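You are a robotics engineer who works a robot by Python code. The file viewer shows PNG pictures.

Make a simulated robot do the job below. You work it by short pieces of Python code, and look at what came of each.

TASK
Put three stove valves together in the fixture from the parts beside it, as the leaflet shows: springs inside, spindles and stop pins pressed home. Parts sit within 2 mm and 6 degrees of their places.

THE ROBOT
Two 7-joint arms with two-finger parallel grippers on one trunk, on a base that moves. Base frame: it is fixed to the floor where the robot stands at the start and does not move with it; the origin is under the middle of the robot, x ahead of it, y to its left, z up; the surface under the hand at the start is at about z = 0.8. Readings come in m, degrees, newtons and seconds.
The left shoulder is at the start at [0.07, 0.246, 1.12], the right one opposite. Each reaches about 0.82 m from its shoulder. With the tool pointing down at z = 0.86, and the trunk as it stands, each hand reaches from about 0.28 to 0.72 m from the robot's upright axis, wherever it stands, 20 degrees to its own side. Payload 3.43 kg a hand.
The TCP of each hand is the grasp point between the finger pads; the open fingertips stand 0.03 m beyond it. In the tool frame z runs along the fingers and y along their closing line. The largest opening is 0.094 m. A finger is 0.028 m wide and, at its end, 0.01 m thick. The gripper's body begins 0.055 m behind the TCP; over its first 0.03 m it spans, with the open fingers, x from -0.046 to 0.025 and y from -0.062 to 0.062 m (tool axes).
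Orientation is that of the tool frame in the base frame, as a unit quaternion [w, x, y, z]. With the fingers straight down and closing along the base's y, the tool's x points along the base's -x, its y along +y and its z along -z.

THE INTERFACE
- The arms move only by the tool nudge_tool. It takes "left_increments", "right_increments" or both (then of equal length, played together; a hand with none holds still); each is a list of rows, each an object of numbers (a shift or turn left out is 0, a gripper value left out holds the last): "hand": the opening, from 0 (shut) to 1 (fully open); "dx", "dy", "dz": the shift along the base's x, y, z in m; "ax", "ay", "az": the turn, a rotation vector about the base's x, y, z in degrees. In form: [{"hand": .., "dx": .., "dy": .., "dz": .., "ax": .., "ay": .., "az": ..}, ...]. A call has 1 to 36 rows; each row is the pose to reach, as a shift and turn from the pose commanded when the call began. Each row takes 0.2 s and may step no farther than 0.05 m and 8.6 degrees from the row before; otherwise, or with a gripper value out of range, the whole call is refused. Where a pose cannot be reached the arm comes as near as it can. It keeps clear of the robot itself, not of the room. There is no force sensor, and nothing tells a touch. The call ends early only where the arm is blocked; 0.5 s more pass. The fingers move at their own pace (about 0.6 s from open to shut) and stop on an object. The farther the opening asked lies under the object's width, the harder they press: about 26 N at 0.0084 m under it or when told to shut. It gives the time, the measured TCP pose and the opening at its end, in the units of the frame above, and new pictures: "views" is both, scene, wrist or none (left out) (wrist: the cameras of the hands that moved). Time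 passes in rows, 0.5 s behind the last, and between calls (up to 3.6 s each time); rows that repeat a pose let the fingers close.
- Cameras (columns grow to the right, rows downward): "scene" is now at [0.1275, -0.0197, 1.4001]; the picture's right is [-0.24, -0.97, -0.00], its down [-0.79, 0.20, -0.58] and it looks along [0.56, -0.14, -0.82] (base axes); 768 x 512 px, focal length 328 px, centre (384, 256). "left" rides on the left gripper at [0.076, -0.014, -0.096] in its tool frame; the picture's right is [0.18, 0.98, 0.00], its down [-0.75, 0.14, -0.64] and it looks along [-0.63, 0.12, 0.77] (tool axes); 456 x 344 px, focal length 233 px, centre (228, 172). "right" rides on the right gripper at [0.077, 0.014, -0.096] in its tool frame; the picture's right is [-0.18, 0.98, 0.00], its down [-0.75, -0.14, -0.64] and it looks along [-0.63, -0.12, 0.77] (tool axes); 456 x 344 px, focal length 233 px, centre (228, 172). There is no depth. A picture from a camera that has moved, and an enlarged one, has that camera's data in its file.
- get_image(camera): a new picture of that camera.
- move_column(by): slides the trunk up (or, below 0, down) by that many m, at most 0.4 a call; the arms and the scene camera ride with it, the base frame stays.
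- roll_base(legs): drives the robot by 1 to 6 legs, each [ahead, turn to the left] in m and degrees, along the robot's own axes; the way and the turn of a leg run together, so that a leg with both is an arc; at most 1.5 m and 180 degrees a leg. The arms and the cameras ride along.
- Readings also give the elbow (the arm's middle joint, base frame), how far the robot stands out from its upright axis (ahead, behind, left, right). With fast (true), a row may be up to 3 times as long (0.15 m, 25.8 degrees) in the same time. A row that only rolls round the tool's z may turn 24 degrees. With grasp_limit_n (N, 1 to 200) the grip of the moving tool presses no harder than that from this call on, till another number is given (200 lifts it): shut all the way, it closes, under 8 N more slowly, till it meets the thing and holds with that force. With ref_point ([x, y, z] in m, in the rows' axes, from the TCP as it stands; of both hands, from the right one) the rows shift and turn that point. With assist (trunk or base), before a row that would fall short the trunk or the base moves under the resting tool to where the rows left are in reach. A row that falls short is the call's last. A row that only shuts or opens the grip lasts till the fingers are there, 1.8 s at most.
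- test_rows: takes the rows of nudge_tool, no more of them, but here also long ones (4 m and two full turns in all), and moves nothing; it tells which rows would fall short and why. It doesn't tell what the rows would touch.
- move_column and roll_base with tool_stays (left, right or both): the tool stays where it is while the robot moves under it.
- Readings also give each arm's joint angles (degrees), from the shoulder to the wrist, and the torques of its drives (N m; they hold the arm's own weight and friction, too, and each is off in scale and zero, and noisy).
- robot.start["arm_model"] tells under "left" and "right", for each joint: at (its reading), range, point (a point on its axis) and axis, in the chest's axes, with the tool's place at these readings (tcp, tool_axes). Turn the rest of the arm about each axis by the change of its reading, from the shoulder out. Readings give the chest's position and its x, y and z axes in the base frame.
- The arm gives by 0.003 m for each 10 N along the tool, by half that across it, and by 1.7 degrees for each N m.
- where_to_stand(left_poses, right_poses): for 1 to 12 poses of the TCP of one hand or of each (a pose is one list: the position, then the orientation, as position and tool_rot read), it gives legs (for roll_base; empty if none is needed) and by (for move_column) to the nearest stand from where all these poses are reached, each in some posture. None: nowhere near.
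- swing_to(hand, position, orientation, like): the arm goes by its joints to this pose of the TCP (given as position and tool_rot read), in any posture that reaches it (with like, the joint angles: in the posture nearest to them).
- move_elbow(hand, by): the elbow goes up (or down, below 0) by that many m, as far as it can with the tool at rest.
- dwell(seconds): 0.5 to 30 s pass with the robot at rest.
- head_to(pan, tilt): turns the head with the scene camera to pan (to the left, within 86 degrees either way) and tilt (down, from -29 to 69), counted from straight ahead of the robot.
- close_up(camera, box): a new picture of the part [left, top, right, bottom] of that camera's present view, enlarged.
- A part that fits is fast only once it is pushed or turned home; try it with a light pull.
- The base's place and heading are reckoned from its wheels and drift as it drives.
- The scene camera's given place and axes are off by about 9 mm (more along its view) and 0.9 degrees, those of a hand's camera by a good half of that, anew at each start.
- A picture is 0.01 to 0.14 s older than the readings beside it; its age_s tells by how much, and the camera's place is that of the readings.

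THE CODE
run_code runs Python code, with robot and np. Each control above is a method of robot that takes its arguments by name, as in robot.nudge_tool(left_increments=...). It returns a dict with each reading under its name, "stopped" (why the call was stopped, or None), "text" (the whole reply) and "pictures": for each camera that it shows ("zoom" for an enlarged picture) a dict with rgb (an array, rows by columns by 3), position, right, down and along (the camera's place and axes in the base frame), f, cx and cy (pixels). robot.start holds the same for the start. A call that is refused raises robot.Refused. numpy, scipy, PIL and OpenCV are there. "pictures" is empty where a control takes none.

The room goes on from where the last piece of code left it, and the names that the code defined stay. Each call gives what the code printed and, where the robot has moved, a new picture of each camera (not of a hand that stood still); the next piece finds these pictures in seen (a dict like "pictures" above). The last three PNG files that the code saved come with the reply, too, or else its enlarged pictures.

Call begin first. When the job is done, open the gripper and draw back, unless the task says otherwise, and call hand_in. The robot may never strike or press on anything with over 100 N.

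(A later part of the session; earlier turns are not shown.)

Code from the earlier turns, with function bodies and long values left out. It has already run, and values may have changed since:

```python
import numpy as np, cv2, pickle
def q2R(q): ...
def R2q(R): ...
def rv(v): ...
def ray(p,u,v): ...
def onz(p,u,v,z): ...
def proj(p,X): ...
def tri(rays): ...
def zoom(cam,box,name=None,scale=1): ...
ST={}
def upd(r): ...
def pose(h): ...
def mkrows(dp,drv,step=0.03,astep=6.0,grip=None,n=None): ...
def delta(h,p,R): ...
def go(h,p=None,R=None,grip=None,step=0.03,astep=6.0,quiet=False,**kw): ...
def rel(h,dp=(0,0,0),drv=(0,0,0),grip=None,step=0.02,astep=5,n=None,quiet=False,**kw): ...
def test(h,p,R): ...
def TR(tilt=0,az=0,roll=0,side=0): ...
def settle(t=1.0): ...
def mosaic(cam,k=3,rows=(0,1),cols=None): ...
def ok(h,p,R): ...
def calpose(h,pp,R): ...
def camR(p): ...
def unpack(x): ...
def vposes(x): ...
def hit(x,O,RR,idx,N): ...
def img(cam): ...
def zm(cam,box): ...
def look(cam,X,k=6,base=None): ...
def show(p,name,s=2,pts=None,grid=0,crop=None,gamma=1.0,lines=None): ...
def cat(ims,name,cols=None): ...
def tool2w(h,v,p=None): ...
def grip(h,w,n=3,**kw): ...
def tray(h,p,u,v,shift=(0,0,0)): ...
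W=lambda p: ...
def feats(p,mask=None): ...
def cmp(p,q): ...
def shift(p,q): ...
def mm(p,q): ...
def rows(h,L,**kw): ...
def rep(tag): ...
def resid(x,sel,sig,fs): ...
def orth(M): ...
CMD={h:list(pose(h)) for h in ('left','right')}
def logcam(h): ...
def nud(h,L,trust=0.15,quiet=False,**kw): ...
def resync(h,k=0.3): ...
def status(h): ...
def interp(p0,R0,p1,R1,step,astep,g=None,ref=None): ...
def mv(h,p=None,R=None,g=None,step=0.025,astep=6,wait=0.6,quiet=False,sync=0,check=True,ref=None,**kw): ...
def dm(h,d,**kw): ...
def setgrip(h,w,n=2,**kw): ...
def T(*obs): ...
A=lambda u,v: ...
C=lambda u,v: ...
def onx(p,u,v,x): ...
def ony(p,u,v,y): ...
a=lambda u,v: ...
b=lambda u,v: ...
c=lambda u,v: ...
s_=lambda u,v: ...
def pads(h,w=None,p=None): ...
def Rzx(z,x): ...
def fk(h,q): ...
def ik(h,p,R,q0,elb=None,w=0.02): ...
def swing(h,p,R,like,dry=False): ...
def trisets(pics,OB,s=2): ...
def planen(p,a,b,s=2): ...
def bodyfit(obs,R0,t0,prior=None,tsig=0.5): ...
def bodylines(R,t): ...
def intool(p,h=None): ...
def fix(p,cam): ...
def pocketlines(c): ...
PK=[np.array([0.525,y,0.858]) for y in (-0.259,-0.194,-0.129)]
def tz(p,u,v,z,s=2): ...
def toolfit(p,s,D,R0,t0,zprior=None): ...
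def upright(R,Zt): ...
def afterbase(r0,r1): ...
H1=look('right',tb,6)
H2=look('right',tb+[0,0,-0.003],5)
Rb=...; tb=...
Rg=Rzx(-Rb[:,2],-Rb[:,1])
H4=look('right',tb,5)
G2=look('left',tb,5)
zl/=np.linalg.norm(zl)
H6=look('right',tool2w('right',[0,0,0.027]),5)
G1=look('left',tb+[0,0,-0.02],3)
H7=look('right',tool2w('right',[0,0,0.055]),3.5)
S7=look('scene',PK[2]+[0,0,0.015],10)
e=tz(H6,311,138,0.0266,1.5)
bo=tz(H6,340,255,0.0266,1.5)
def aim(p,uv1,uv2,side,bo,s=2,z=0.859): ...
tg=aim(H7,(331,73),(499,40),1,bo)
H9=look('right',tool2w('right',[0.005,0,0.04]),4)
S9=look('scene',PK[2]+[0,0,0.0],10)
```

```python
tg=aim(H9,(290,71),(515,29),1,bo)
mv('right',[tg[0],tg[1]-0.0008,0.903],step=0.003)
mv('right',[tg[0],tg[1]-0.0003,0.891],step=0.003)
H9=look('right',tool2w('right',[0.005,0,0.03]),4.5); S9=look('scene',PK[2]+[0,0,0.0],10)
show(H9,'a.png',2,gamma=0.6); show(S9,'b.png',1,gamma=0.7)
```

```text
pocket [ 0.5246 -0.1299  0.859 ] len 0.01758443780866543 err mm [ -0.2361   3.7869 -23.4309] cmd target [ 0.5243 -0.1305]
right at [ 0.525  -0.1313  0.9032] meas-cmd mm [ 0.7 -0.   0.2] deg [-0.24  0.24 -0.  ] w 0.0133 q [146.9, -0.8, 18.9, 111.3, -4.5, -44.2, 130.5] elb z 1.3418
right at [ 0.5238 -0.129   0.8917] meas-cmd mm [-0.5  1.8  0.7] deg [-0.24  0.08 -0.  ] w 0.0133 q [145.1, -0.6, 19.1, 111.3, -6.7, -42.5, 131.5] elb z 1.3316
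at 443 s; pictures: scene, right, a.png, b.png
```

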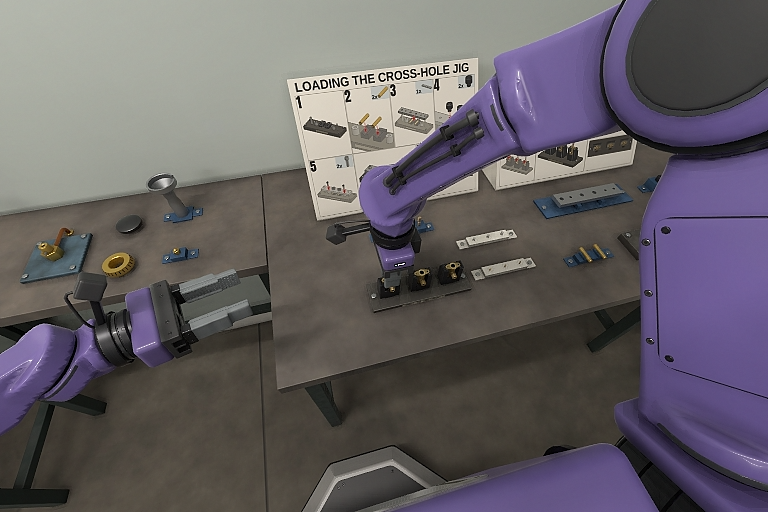

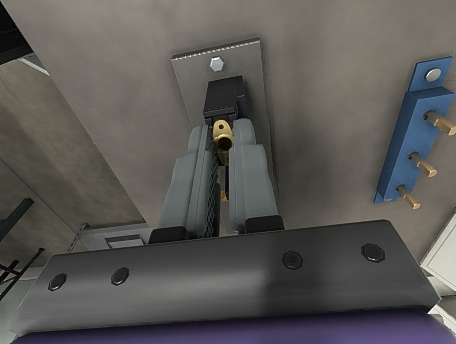

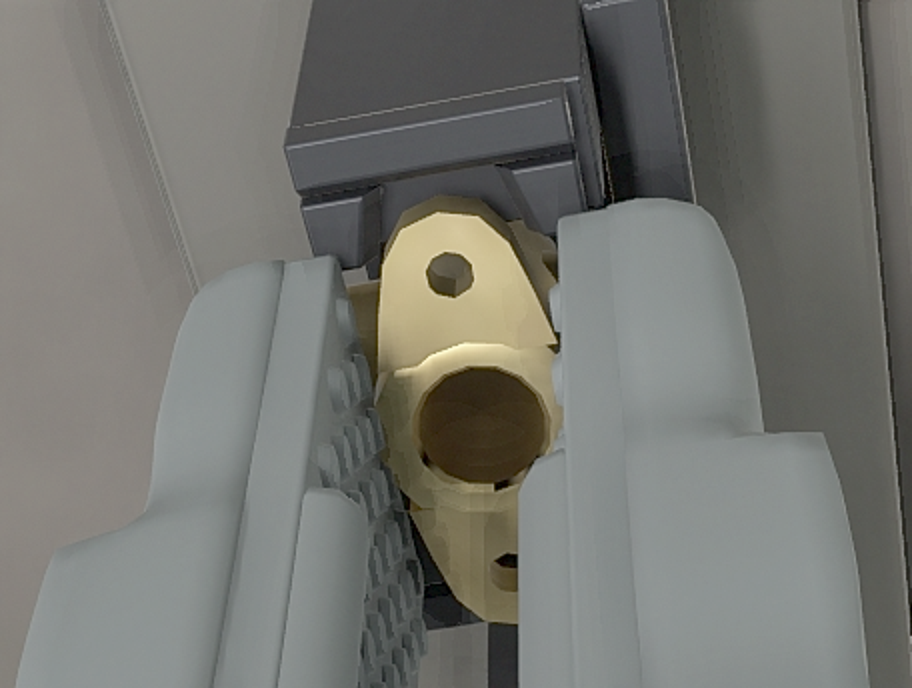

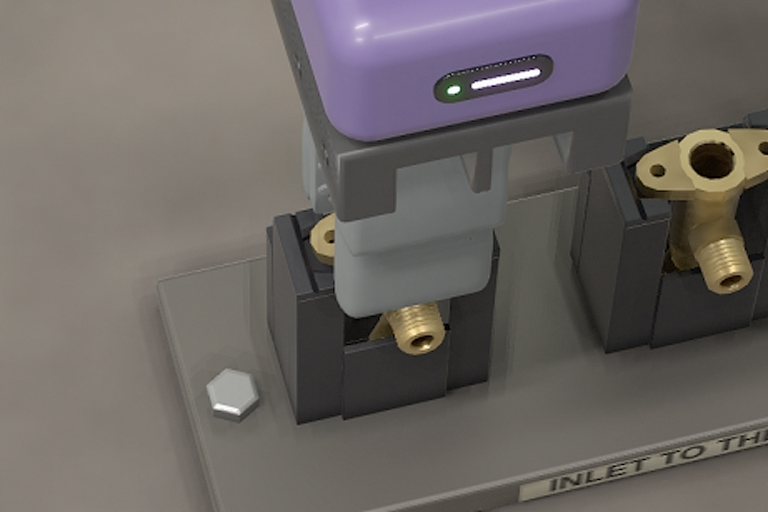

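```python
dm('right',[0,-0.4,-1.2])
setgrip('right',0.018,n=2); settle(0.5); setgrip('right',0.03,n=2); settle(0.5)
dm('right',[0,0,25],step=0.008)
H11=look('right',PK[2],6); show(H11,'a.png',2,gamma=0.7)
mv('right',[0.54,-0.17,0.96],TR(0,0),g=0.07)
mv('right',[0.5655,-0.209,0.915],TR(-20,0))
b=img('right'); print(b['position'])
TB=[look('right',c,6,b) for c in PK]
cat([show(p,None,1.5,gamma=0.5) for p in TB],'b.png',2)
show(TB[1],'c.png',4,gamma=0.4,crop=(128,72,328,272))
```

```text
right at [ 0.5238 -0.1291  0.8916] meas-cmd mm [-0.5  2.1  1.8] deg [0.   0.   0.16] w 0.0133 q [145.1, -0.4, 19.0, 111.4, -6.7, -42.3, 131.3] elb z 1.3335
right at [ 0.5236 -0.1306  0.9143] meas-cmd mm [-0.7  0.6 -0.5] deg [0.   0.   0.16] w 0.0304 q [148.6, 0.5, 19.6, 111.9, -4.7, -46.0, 131.6] elb z 1.3458
right at [ 0.5403 -0.1706  0.9607] meas-cmd mm [ 0.3 -0.6  0.7] deg [ 0.11 -0.   -0.11] w 0.0702 q [143.9, 27.1, 32.3, 110.0, -28.9, -68.0, 63.9] elb z 1.311
right at [ 0.5637 -0.21    0.9134] meas-cmd mm [-1.8 -1.  -1.6] deg [ 0.11 -0.19 -0.02] w 0.0702 q [127.2, 24.2, 31.4, 88.2, -10.6, -89.0, 54.7] elb z 1.2562
[ 0.5246 -0.194   1.0264]
at 454 s; pictures: scene, right, a.png, b.png, c.png
```

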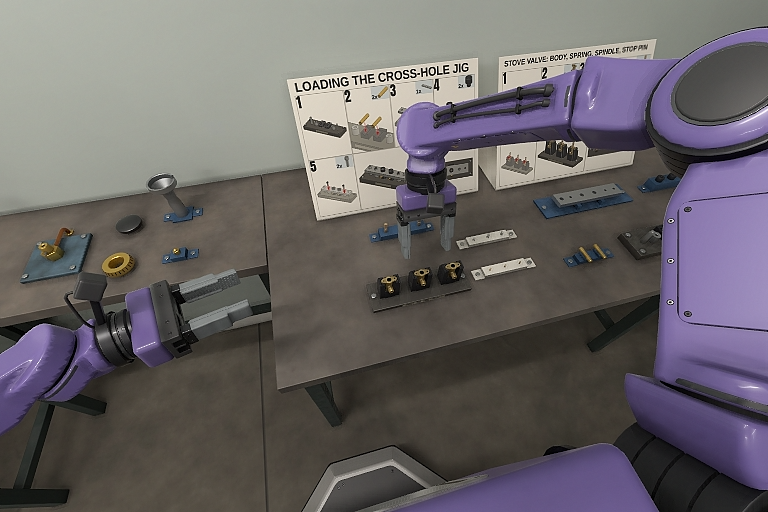

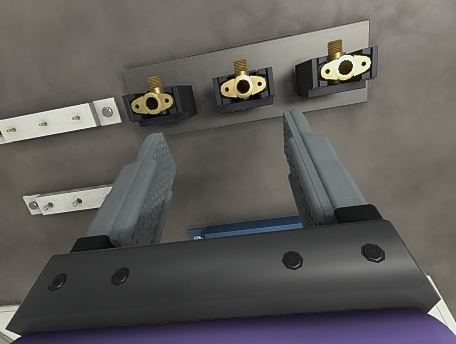

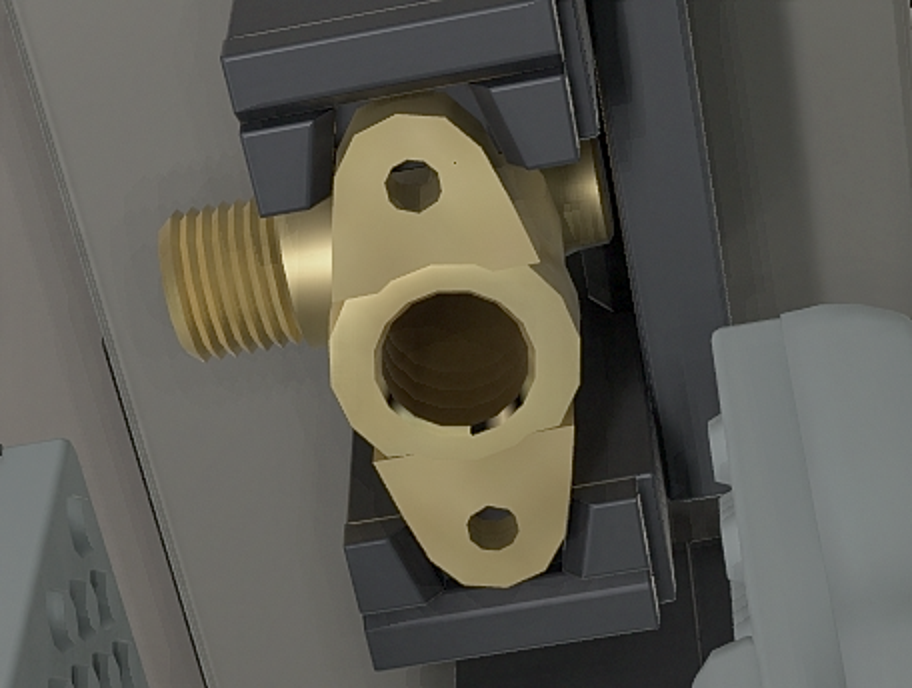

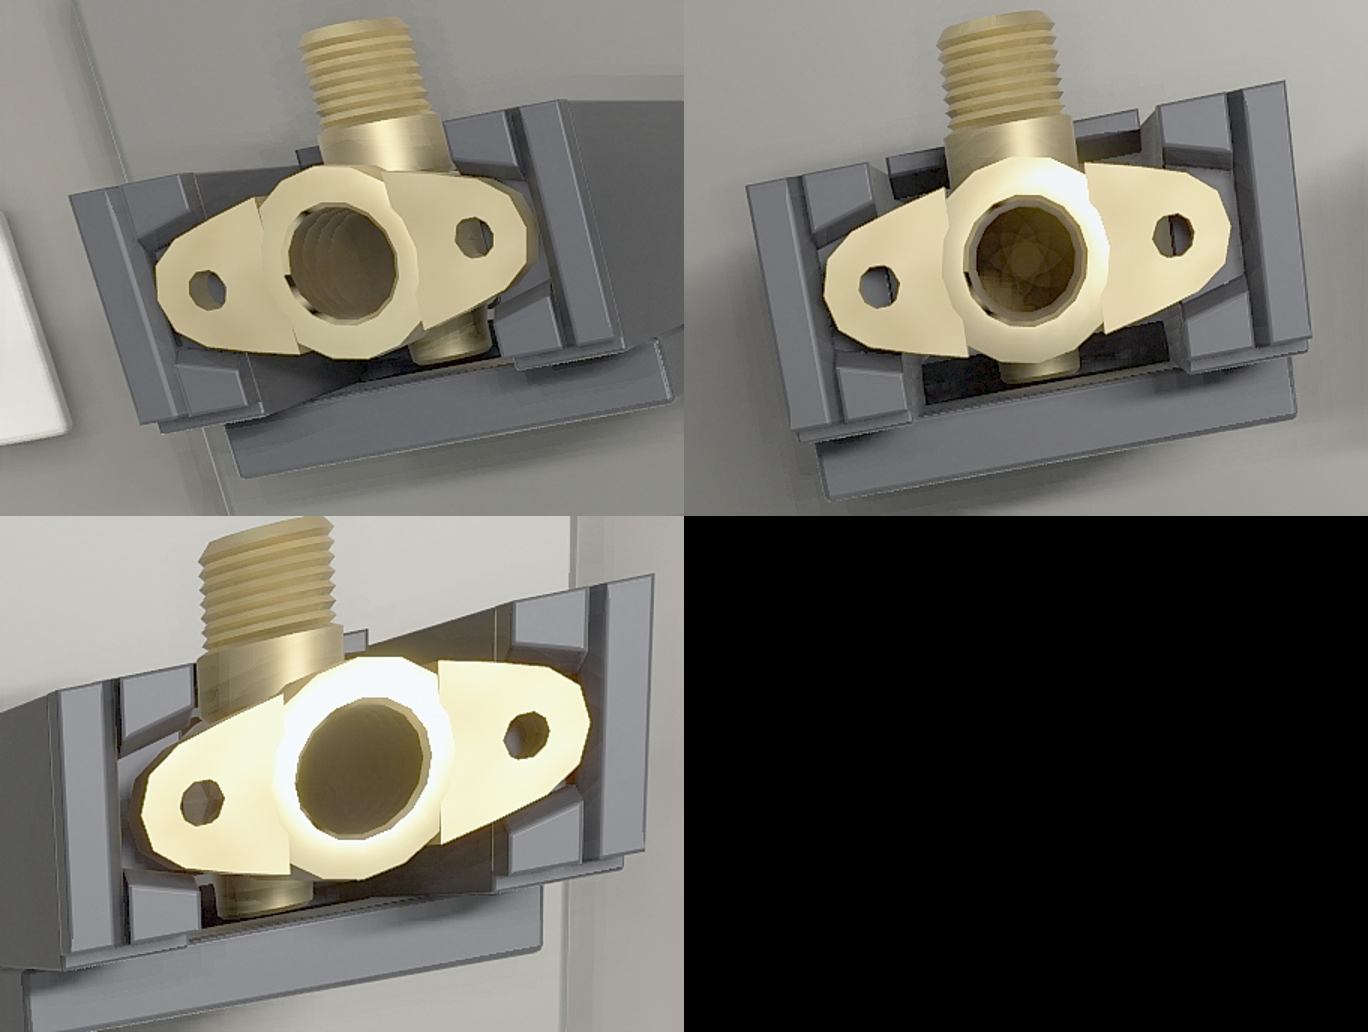

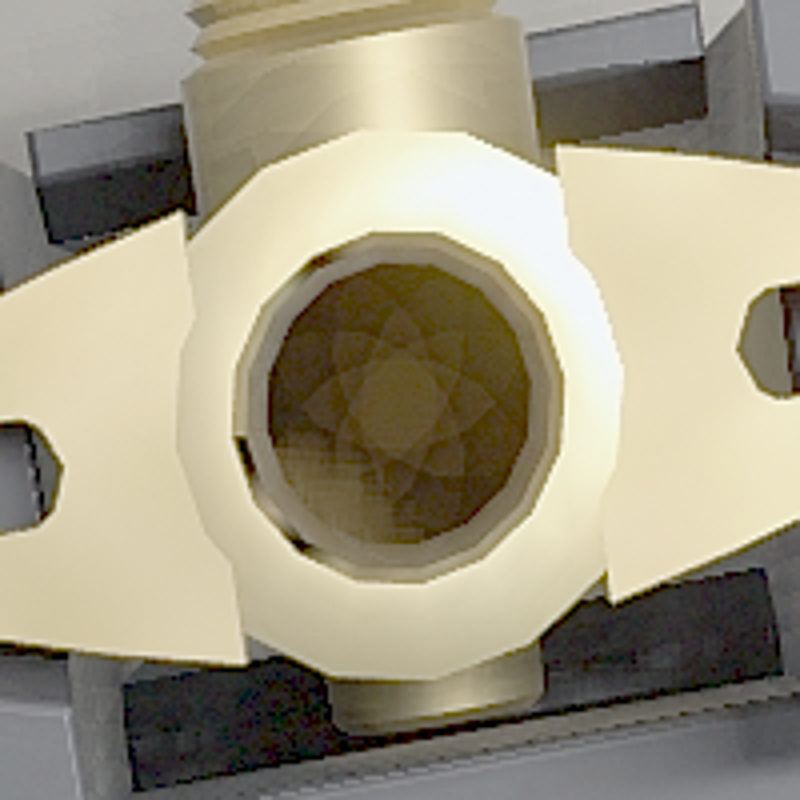

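```python
for p,uvs in zip(TB,(((207,290),(474,237),(343,263)),((879-684,287),(1173-684,236),(1026-684,263)),((202,803-516),(526,735-516),(362,768-516)))):
    print([onz(p,u/1.5,v/1.5,0.8605) for u,v in uvs])
s=img('scene'); SPc=onz(s,486,238,0.812); print(SPc, onz(s,503,267,0.81), onz(s,402,228,0.82))
mv('right',[0.56,-0.30,0.96],TR(0,0))
mv('right',[SPc[0]-0.005,SPc[1],0.875],TR(10,0),g=0.0942)
b=img('right'); SP1=[look('right',SPc+[0,dy,0],6,b) for dy in (-0.03,0,0.03)]
mv('right',[SPc[0],SPc[1],0.875],TR(0,90))
b=img('right'); SP2=[look('right',SPc+[0,dy,0],6,b) for dy in (-0.03,0,0.03)]
cat([show(p,None,2.5,crop=(138,82,318,262)) for p in SP1+SP2],'a.png',3)
```

```text
[array([ 0.5255, -0.2694,  0.8605]), array([ 0.5252, -0.2474,  0.8605]), array([ 0.5254, -0.2581,  0.8605])]
[array([ 0.5251, -0.2051,  0.8605]), array([ 0.5253, -0.1832,  0.8605]), array([ 0.5253, -0.1941,  0.8605])]
[array([ 0.5252, -0.1396,  0.8605]), array([ 0.5246, -0.1176,  0.8605]), array([ 0.5248, -0.1286,  0.8605])]
[ 0.6112 -0.3809  0.812 ] [ 0.5301 -0.3832  0.81  ] [ 0.6796 -0.2021  0.82  ]
right at [ 0.5606 -0.2998  0.9594] meas-cmd mm [ 0.6  0.2 -0.6] deg [-0.11  0.11  0.  ] w 0.0702 q [147.0, 42.7, 22.6, 105.8, -34.0, -75.3, 51.7] elb z 1.2848
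right at [ 0.6077 -0.3787  0.8746] meas-cmd mm [ 1.5  2.2 -0.4] deg [-0.    0.24 -0.  ] w 0.0941 q [135.4, 50.4, 19.6, 97.7, -52.8, -56.8, 40.0] elb z 1.2296
right at [ 0.6115 -0.381   0.8738] meas-cmd mm [ 0.3 -0.1 -1.2] deg [-0.   -0.16  0.  ] w 0.0941 q [121.1, 53.8, 38.6, 88.0, -47.5, -78.3, -46.1] elb z 1.1874
at 463 s; pictures: scene, right, a.png
```

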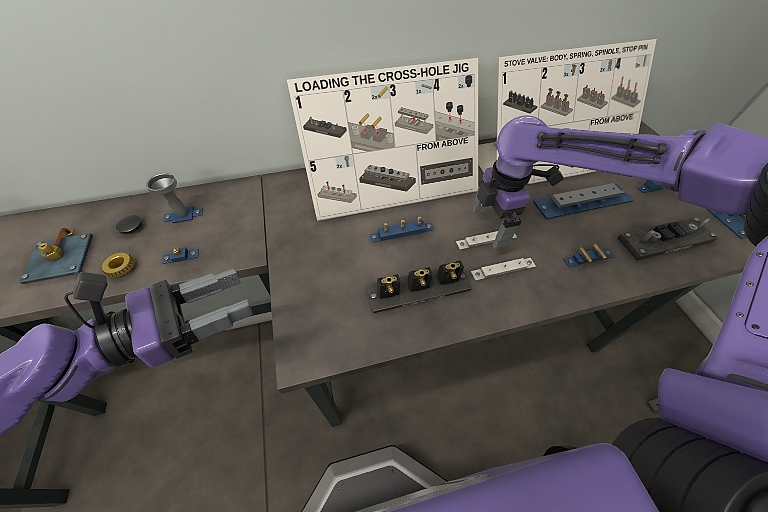

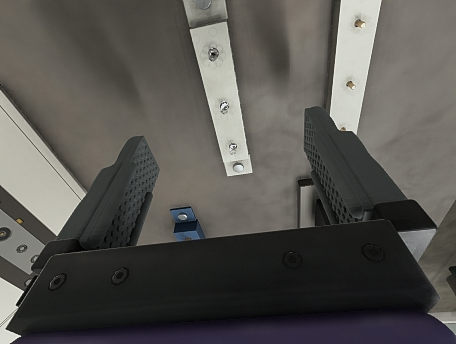

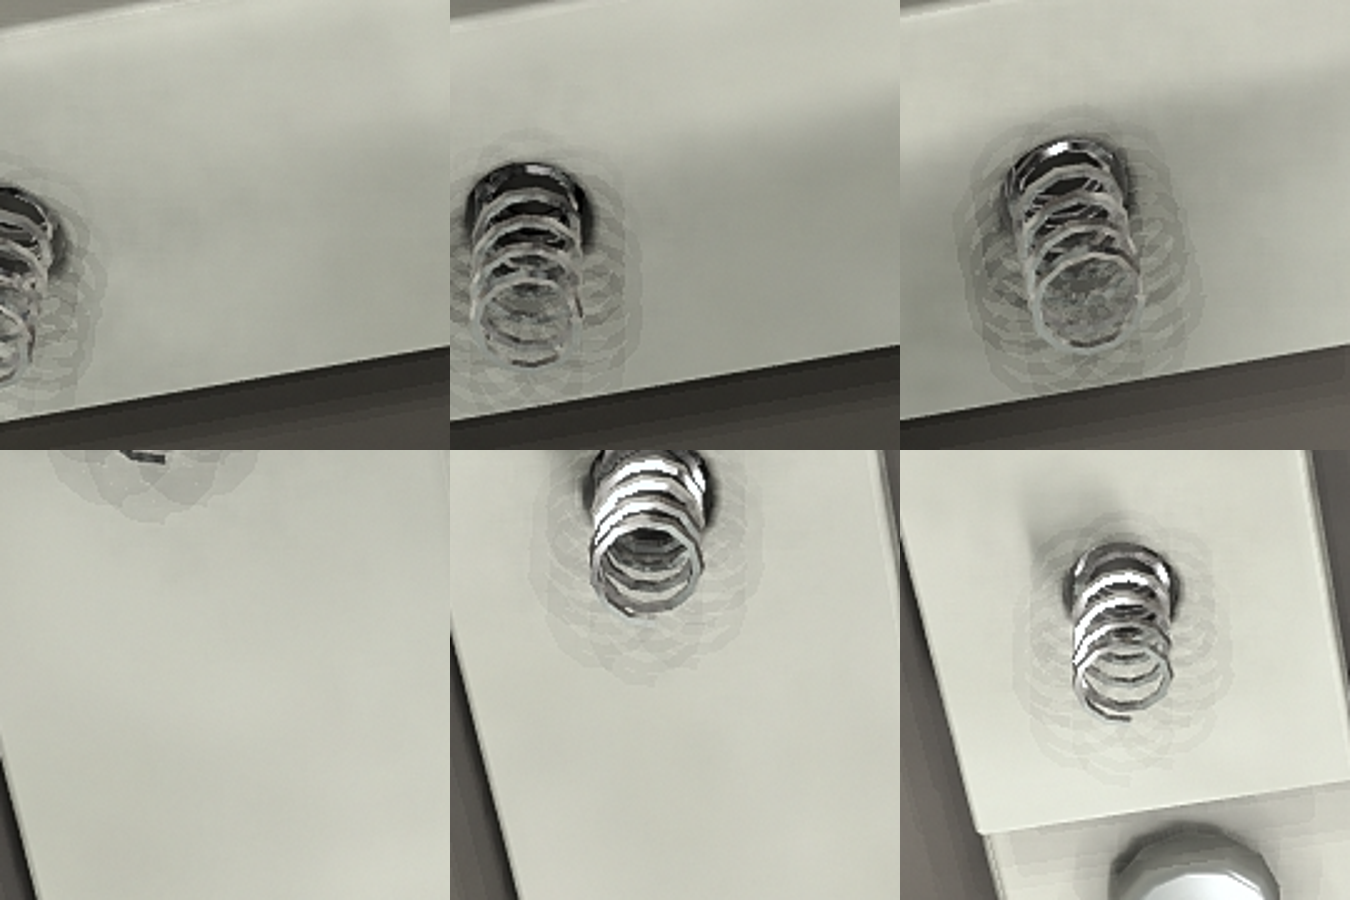

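```python
cr=lambda p,u,v:(p,1,138+u/2.5,82+v/2.5)
print('L top',T(cr(SP1[2],188,305),cr(SP2[2],223,235)),'hole',T(cr(SP1[2],168,190),cr(SP2[2],223,142)))
print('M top',T(cr(SP1[1],78,325),cr(SP2[1],197,122)),'hole',T(cr(SP1[1],79,213),cr(SP2[1],200,42)))
X=T(cr(SP1[2],188,305),cr(SP2[2],223,235))[0]
for p,wd in ((SP1[2],110),(SP2[2],100)): print(wd/2.5/p['f']*((X-p['position'])@p['along'])*1000)
cat([show(SP1[0],None,1.5),show(SP2[0],None,1.5)],'a.png')
```

```text
L top (array([ 0.6111, -0.3535,  0.8172]), array([0.4, 0.4])) hole (array([ 0.611 , -0.3533,  0.8082]), array([0.37, 0.37]))
M top (array([ 0.6113, -0.3883,  0.817 ]), array([0.47, 0.47])) hole (array([ 0.6113, -0.3883,  0.8083]), array([0.39, 0.39]))
4.935869268267026
5.174451502751165
at 463 s; pictures: a.png
```

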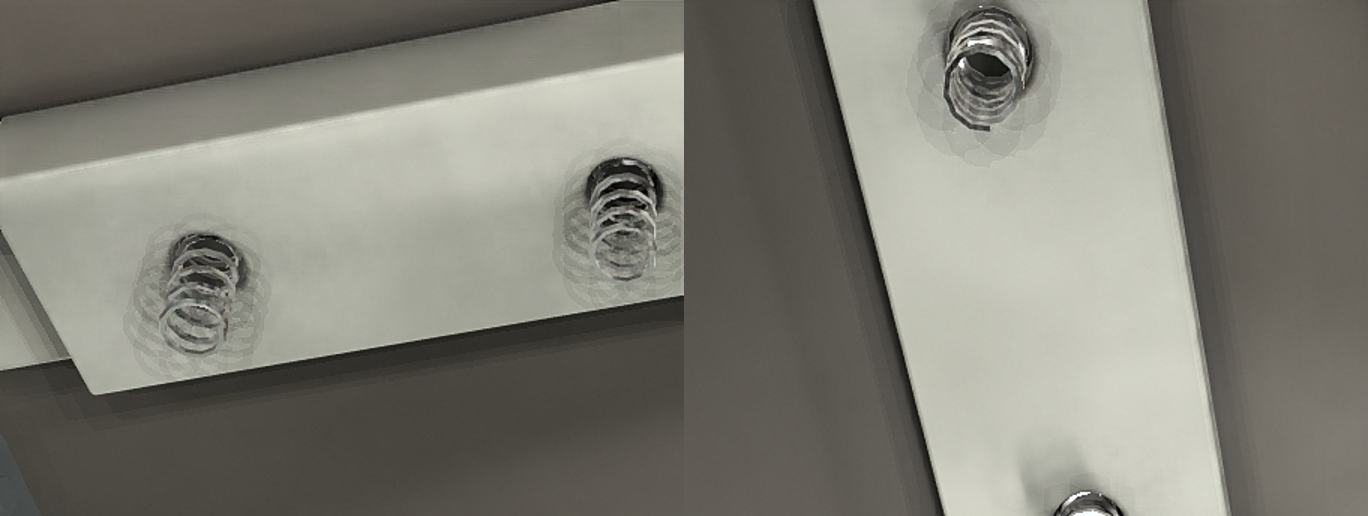

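```python
SPR=[np.array([0.6111,-0.3534,0.817]),np.array([0.6112,-0.3884,0.817]),np.array([0.6113,-0.4234,0.817])]
def vline(X,r,z0,z1):
    a=np.linspace(0,2*np.pi,17); return [[np.array([X[0]+r*np.cos(t),X[1]+r*np.sin(t),z]) for t in a] for z in (z0,z1)]
mv('right',SPR[0]+[0.008,0,0.055],TR(0,0),g=0.016)
mv('right',SPR[0]+[0.008,0,0.034],step=0.006)
q=look('right',SPR[0],6); show(q,'a.png',2,lines=vline(SPR[0],0.0025,0.8082,0.817)+pads('right',p=q))
```

```text
right at [ 0.6191 -0.3523  0.8714] meas-cmd mm [ 0.   1.1 -0.6] deg [-0.23  0.    0.11] w 0.0163 q [127.9, 40.0, 23.0, 87.5, -35.6, -66.5, 37.1] elb z 1.2326
right at [ 0.6191 -0.3526  0.8499] meas-cmd mm [ 0.   0.8 -1.1] deg [-0.23  0.    0.11] w 0.0163 q [125.0, 39.2, 22.9, 86.6, -36.7, -63.6, 36.2] elb z 1.2207
at 469 s; pictures: scene, right, a.png
```

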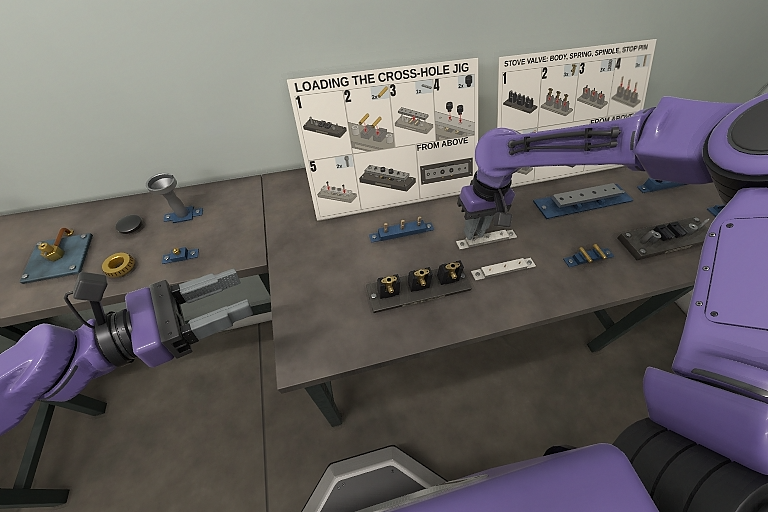

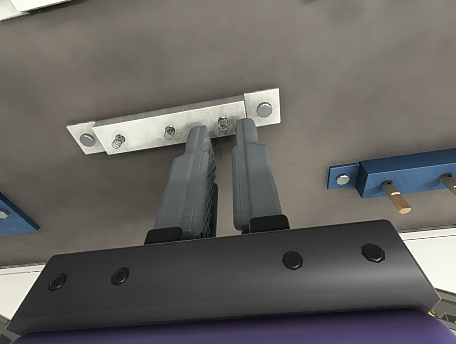

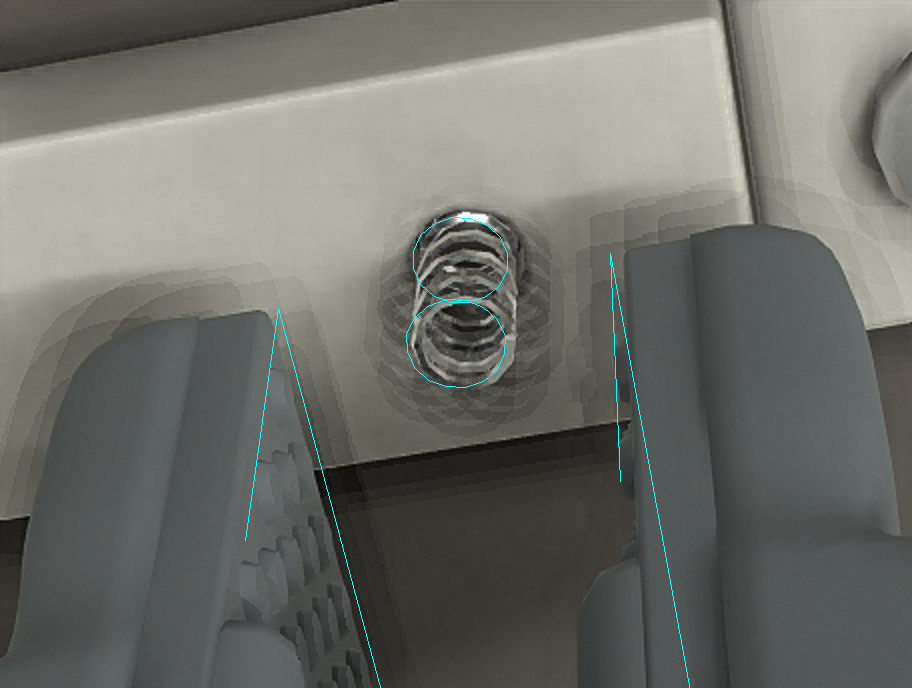

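```python
mv('right',SPR[0]+[0.008,0,0.0258],g=0.010,step=0.003)
q0=look('right',SPR[0],6)
print(setgrip('right',0.0028,n=3,grasp_limit_n=6)); settle(0.8); print(ST['right_width'])
q1=look('right',SPR[0],6)
dm('right',[0,0,14],step=0.002)
q2=look('right',tool2w('right',[0.008,0,0.033]),6)
cat([show(p,None,1.5) for p in (q0,q1,q2)],'a.png',2)
```

```text
right at [ 0.6191 -0.3537  0.8424] meas-cmd mm [ 0.  -0.3 -0.4] deg [-0.23  0.    0.11] w 0.0101 q [123.9, 39.0, 22.8, 86.4, -37.2, -62.3, 35.9] elb z 1.2213
0.0044
0.0044
right at [ 0.6191 -0.3523  0.8556] meas-cmd mm [ 0.   1.1 -1.2] deg [-0.34  0.    0.11] w 0.0044 q [125.1, 40.2, 24.1, 86.7, -37.5, -64.9, 37.1] elb z 1.2228
at 475 s; pictures: scene, right, a.png
```

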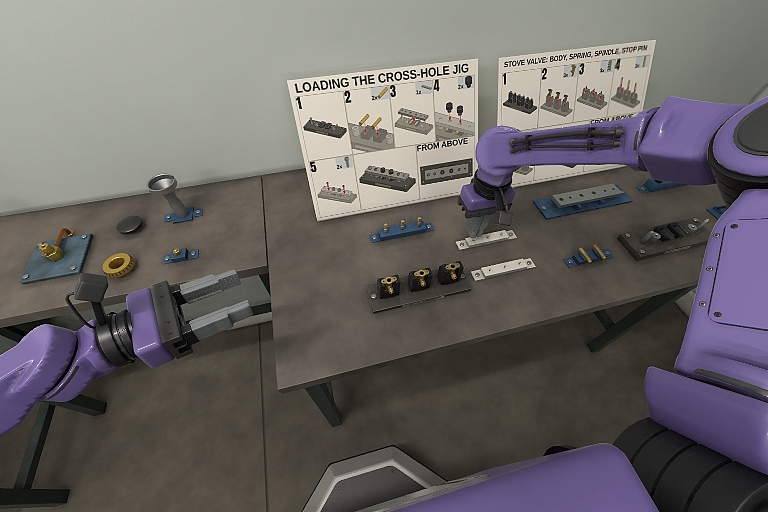

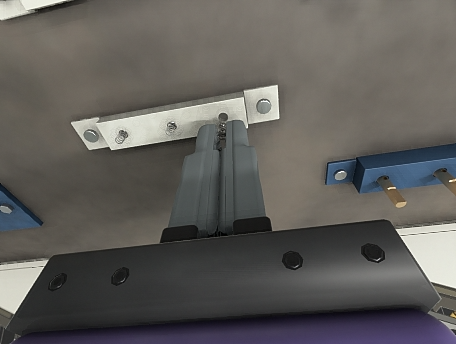

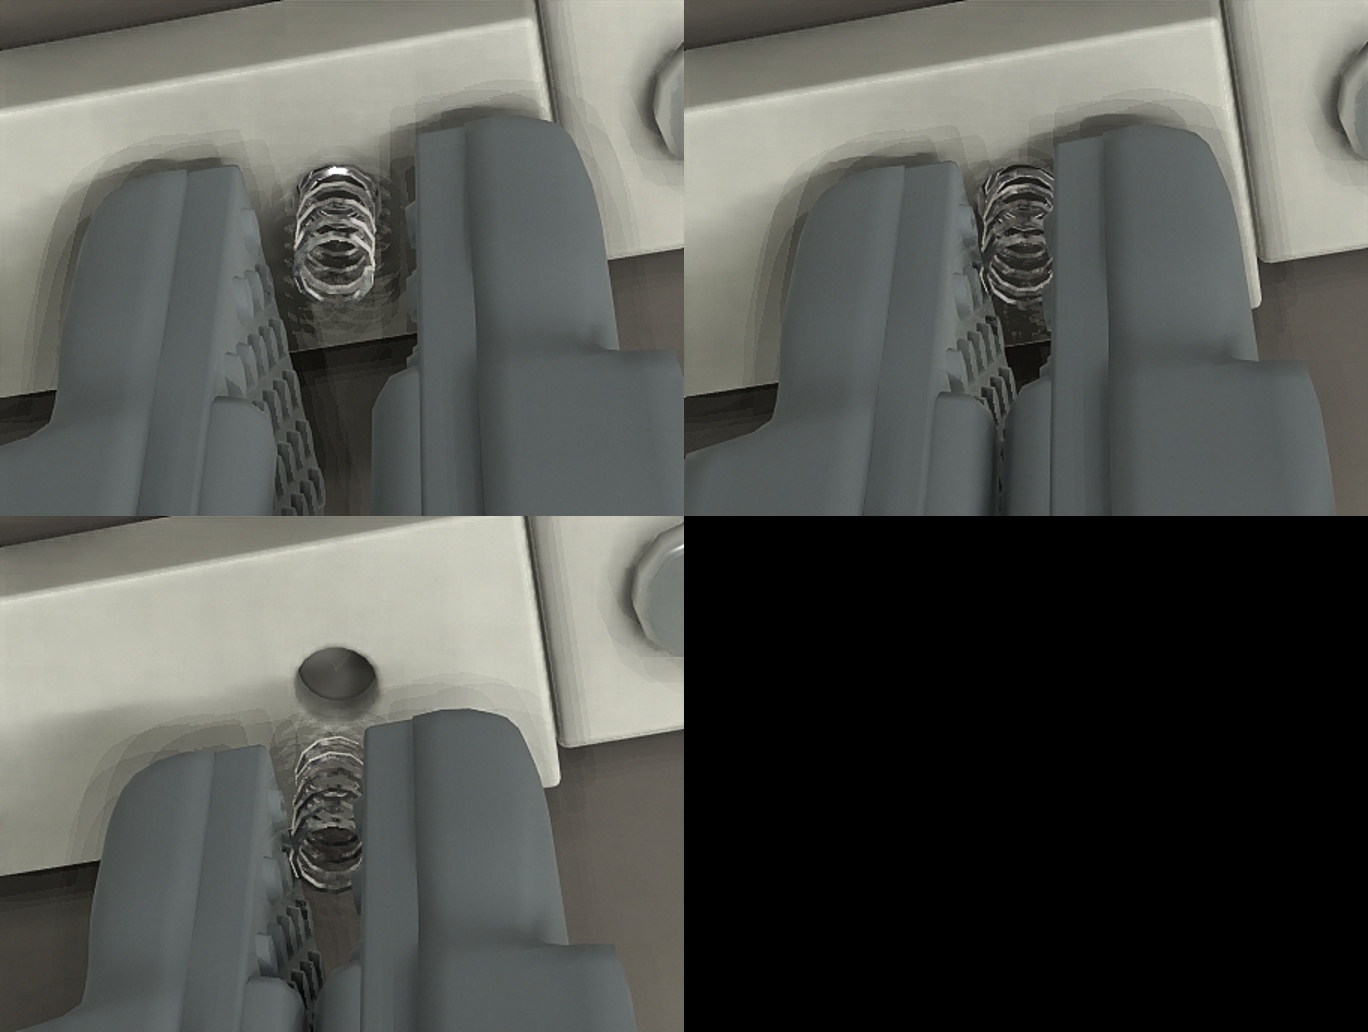

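```python
top=tz(q2,326,342,0.0258,1.5); print(top)
o,d=ray(intool(q2),335/1.5,252/1.5); print((o+d*(top[0]/1000-o[0])/d[0])*1000)
BO=[np.array([0.5253,y,0.8605]) for y in (-0.2588,-0.1939,-0.129)]
mv('right',[0.60,-0.33,0.92])
mv('right',BO[0]+[top[0]/1000,0,0.058])
mv('right',BO[0]+[top[0]/1000,0,0.046],step=0.004)
q=look('right',tool2w('right',[0.008,0,0.04]),6); show(q,'a.png',2,lines=vline(BO[0],0.0045,0.8605,0.8605))
S=look('scene',BO[0]+[0,0,0.005],12); show(S,'b.png',1.3)
```

```text
[ 6.9943 -0.3934 25.8   ]
[ 6.9943 -0.0047 37.4917]
right at [ 0.601  -0.3313  0.9209] meas-cmd mm [ 1.  -1.3  0.9] deg [-0.23  0.    0.11] w 0.0044 q [137.0, 40.5, 22.4, 94.7, -33.9, -71.2, 42.8] elb z 1.259
right at [ 0.5308 -0.2596  0.9173] meas-cmd mm [-1.5 -0.8 -1.2] deg [-0.23  0.    0.11] w 0.0044 q [145.4, 37.2, 20.6, 113.9, -38.7, -63.2, 55.5] elb z 1.293
right at [ 0.5328 -0.2592  0.9067] meas-cmd mm [ 0.5 -0.4  0.2] deg [-0.34  0.    0.11] w 0.0044 q [143.8, 36.6, 20.5, 113.8, -40.0, -61.3, 55.5] elb z 1.2859
at 481 s; pictures: scene, right, a.png, b.png
```

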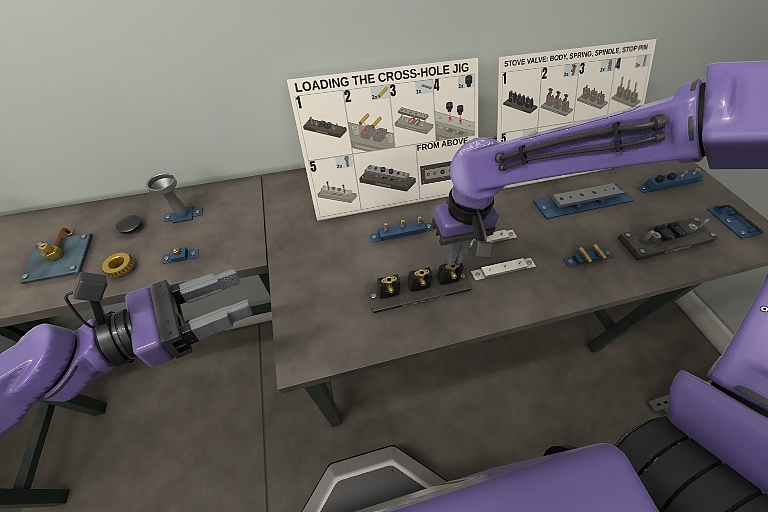

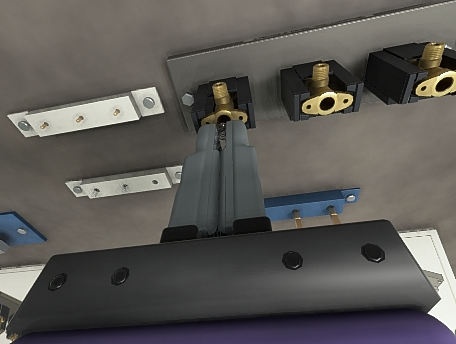

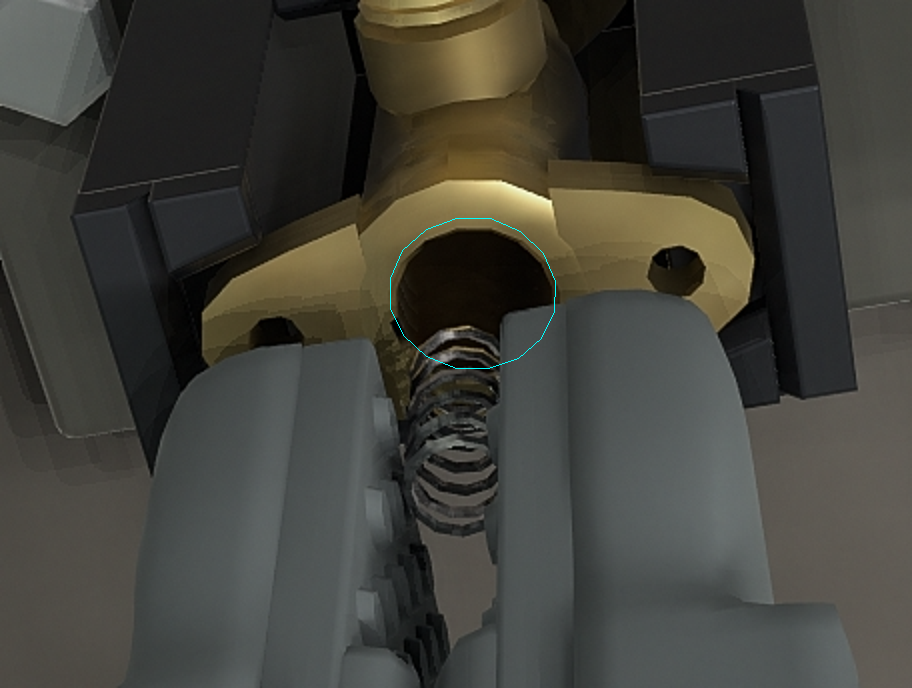

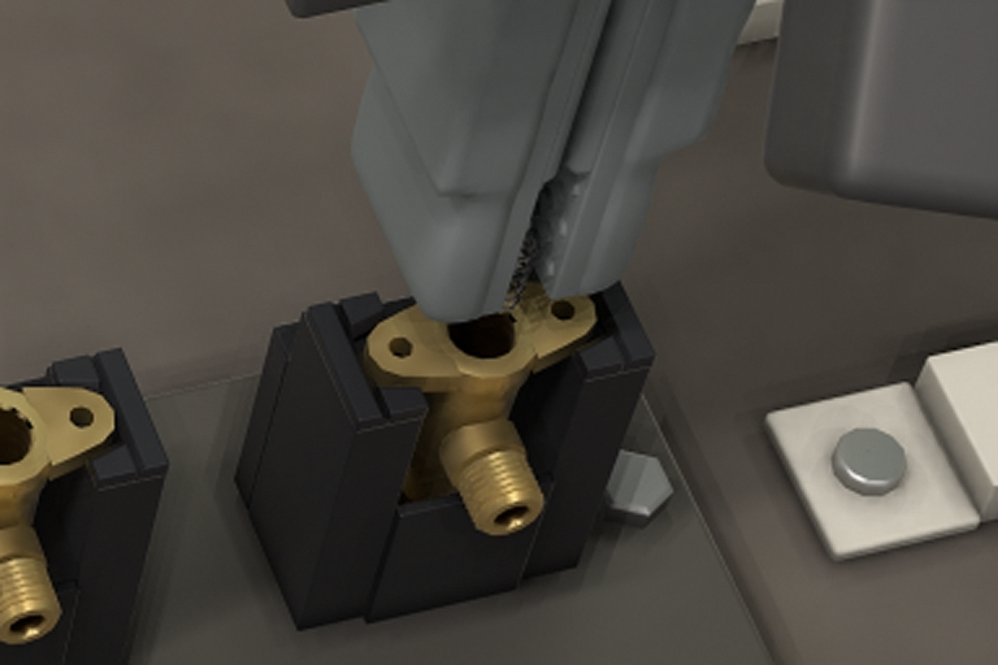

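```python
mv('right',BO[0]+[top[0]/1000+0.0006,0.0002,0.0385],step=0.003)
q0=look('right',tool2w('right',[0.008,0,0.035]),6)
mv('right',BO[0]+[top[0]/1000+0.0006,0.0002,0.0335],step=0.002)
q1=look('right',tool2w('right',[0.008,0,0.035]),6)
cat([show(p,None,1.5,gamma=0.8) for p in (q0,q1)],'a.png',2)
```

```text
right at [ 0.5341 -0.2574  0.8976] meas-cmd mm [ 1.2  1.2 -1.4] deg [-0.34  0.    0.11] w 0.0044 q [142.6, 36.2, 20.4, 113.4, -40.8, -60.1, 55.3] elb z 1.2863
right at [ 0.5338 -0.2591  0.8953] meas-cmd mm [ 0.9 -0.5  1.3] deg [-0.34  0.    0.11] w 0.0044 q [142.0, 36.0, 20.3, 113.3, -41.3, -59.4, 55.2] elb z 1.2829
at 484 s; pictures: scene, right, a.png
```

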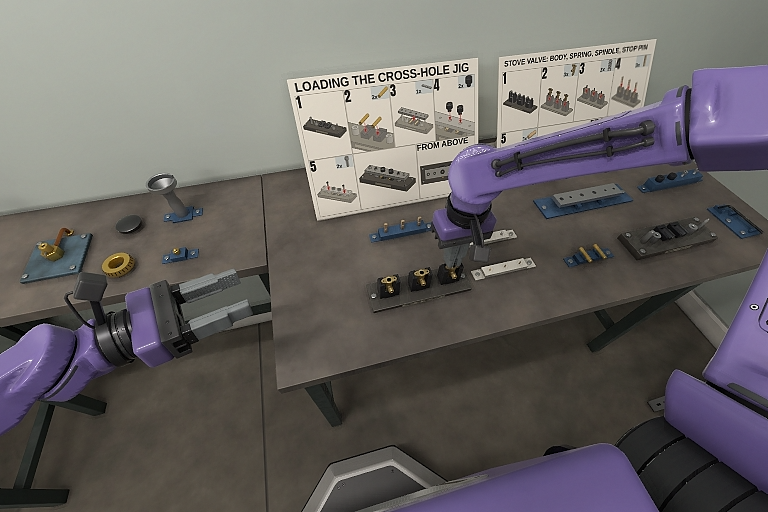

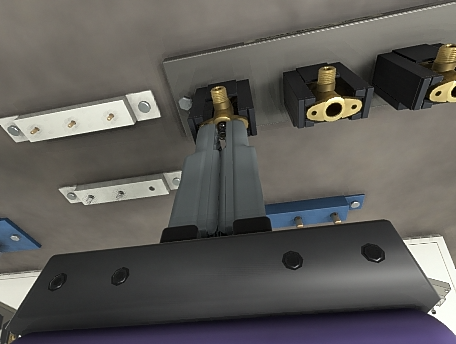

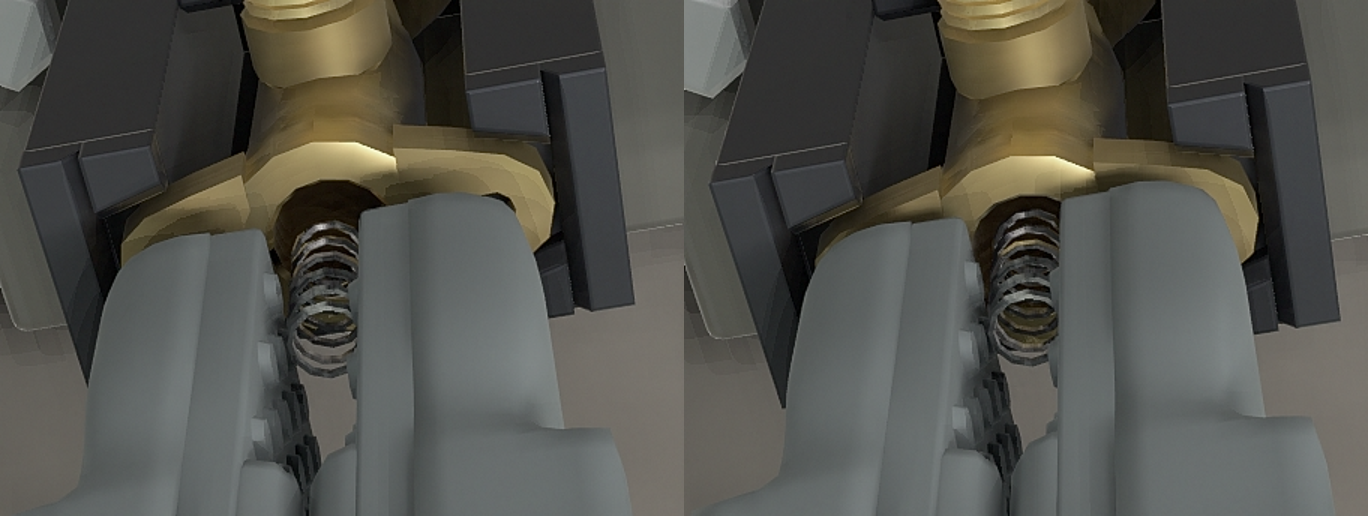

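```python
dm('right',[-0.5,0,-1])
setgrip('right',0.0085,n=2); settle(0.6); q0=look('right',tool2w('right',[0.008,0,0.035]),6)
setgrip('right',0.02,n=2)
dm('right',[0,0,25],step=0.008)
mv('right',BO[0]+[0.040,-0.015,0.055],TR(-20,0))
q1=look('right',BO[0],6)
cat([show(q0,None,1.5,gamma=0.7),show(q1,None,3,gamma=0.5,crop=(114,86,342,258))],'a.png',2)
```

```text
right at [ 0.5318 -0.2585  0.8931] meas-cmd mm [-0.6  0.1  0.1] deg [-0.34  0.    0.11] w 0.0044 q [142.0, 36.0, 20.2, 113.5, -41.5, -59.1, 55.3] elb z 1.2881
right at [ 0.5326 -0.2581  0.9172] meas-cmd mm [ 0.2  0.5 -0.8] deg [-0.34  0.    0.11] w 0.0196 q [145.1, 37.1, 21.1, 113.6, -38.6, -63.5, 55.7] elb z 1.2911
right at [ 0.5649 -0.2725  0.9156] meas-cmd mm [-0.4  1.3  0.1] deg [ 0.23 -0.08 -0.04] w 0.0196 q [129.7, 29.7, 25.7, 88.1, -11.7, -90.3, 48.2] elb z 1.2536
at 491 s; pictures: scene, right, a.png
```

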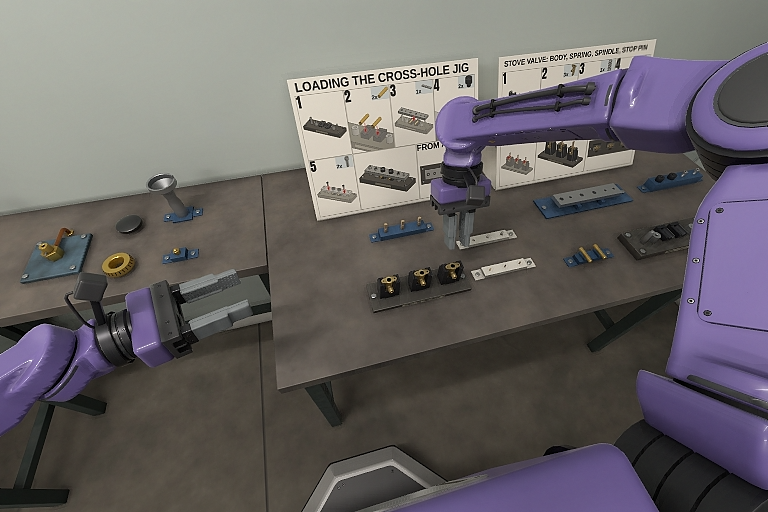

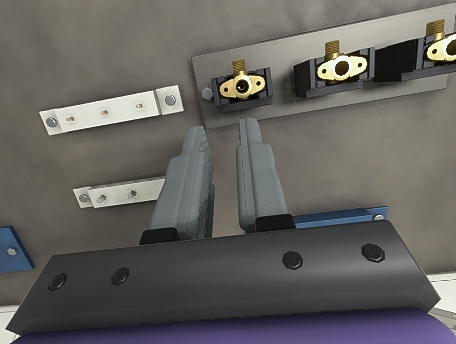

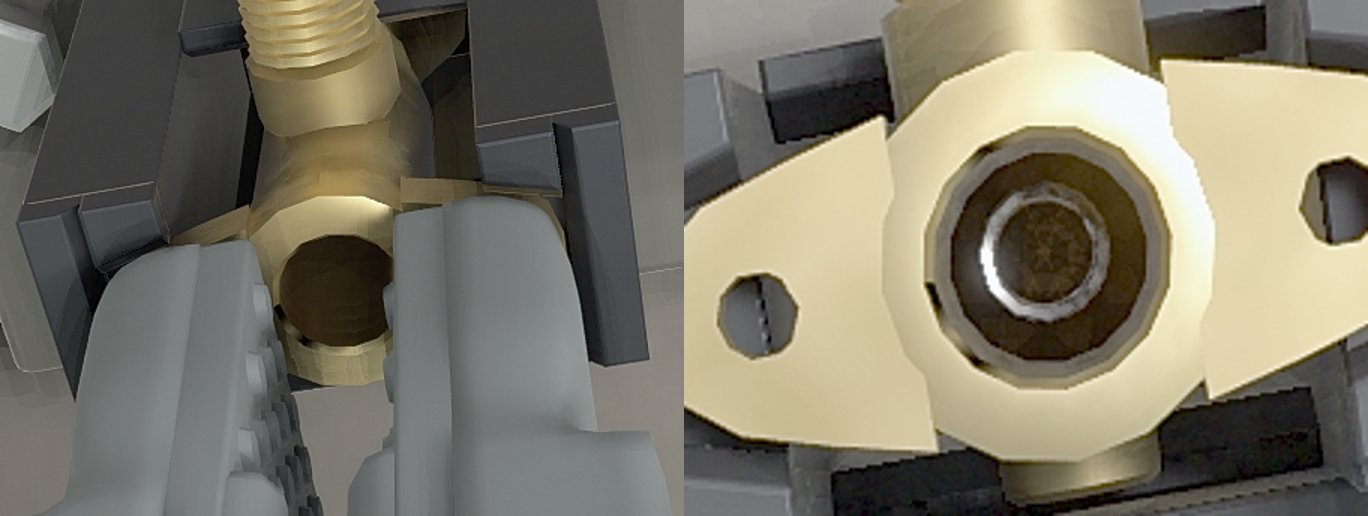

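```python
def getspring(i,j):
    mv('right',[0.60,-0.35,0.92],TR(0,0),g=0.016,quiet=True)
    mv('right',SPR[i]+[0.008,0,0.045],quiet=True)
    mv('right',SPR[i]+[0.008,0,0.0258],g=0.012,step=0.003)
    q0=look('right',SPR[i],6)
    print(setgrip('right',0.0028,n=3,grasp_limit_n=6)); settle(0.8); print(ST['right_width'])
    dm('right',[0,0,14],step=0.002)
    q2=look('right',tool2w('right',[0.008,0,0.033]),6)
    assert ST['right_width']>0.004
    mv('right',[0.60,-0.33,0.92],quiet=True)
    mv('right',BO[j]+[0.0075,0,0.058],quiet=True)
    mv('right',BO[j]+[0.0075,0,0.043],step=0.004)
    q=look('right',tool2w('right',[0.008,0,0.04]),6)
    cat([show(p,None,1.5) for p in (q0,q2)],'a.png',2); show(q,'b.png',2,gamma=0.8)
    return q2,q
q2,q=getspring(1,1)
```

```text
right at [ 0.6187 -0.3882  0.8426] meas-cmd mm [-0.5  0.2 -0.2] deg [-0.11  0.11  0.  ] w 0.0119 q [123.2, 43.4, 23.5, 83.5, -38.0, -65.0, 32.4] elb z 1.2069
0.005
0.005
right at [ 0.6186 -0.3882  0.8572] meas-cmd mm [-0.6  0.2  0.4] deg [-0.11 -0.   -0.  ] w 0.005 q [125.2, 43.4, 23.1, 83.9, -36.8, -66.7, 32.8] elb z 1.2154
right at [ 0.533  -0.1928  0.9036] meas-cmd mm [0.2 1.1 0.1] deg [-0.11 -0.   -0.  ] w 0.005 q [140.0, 27.1, 26.5, 112.8, -36.6, -57.8, 61.0] elb z 1.2963
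at 509 s; pictures: scene, right, a.png, b.png
```

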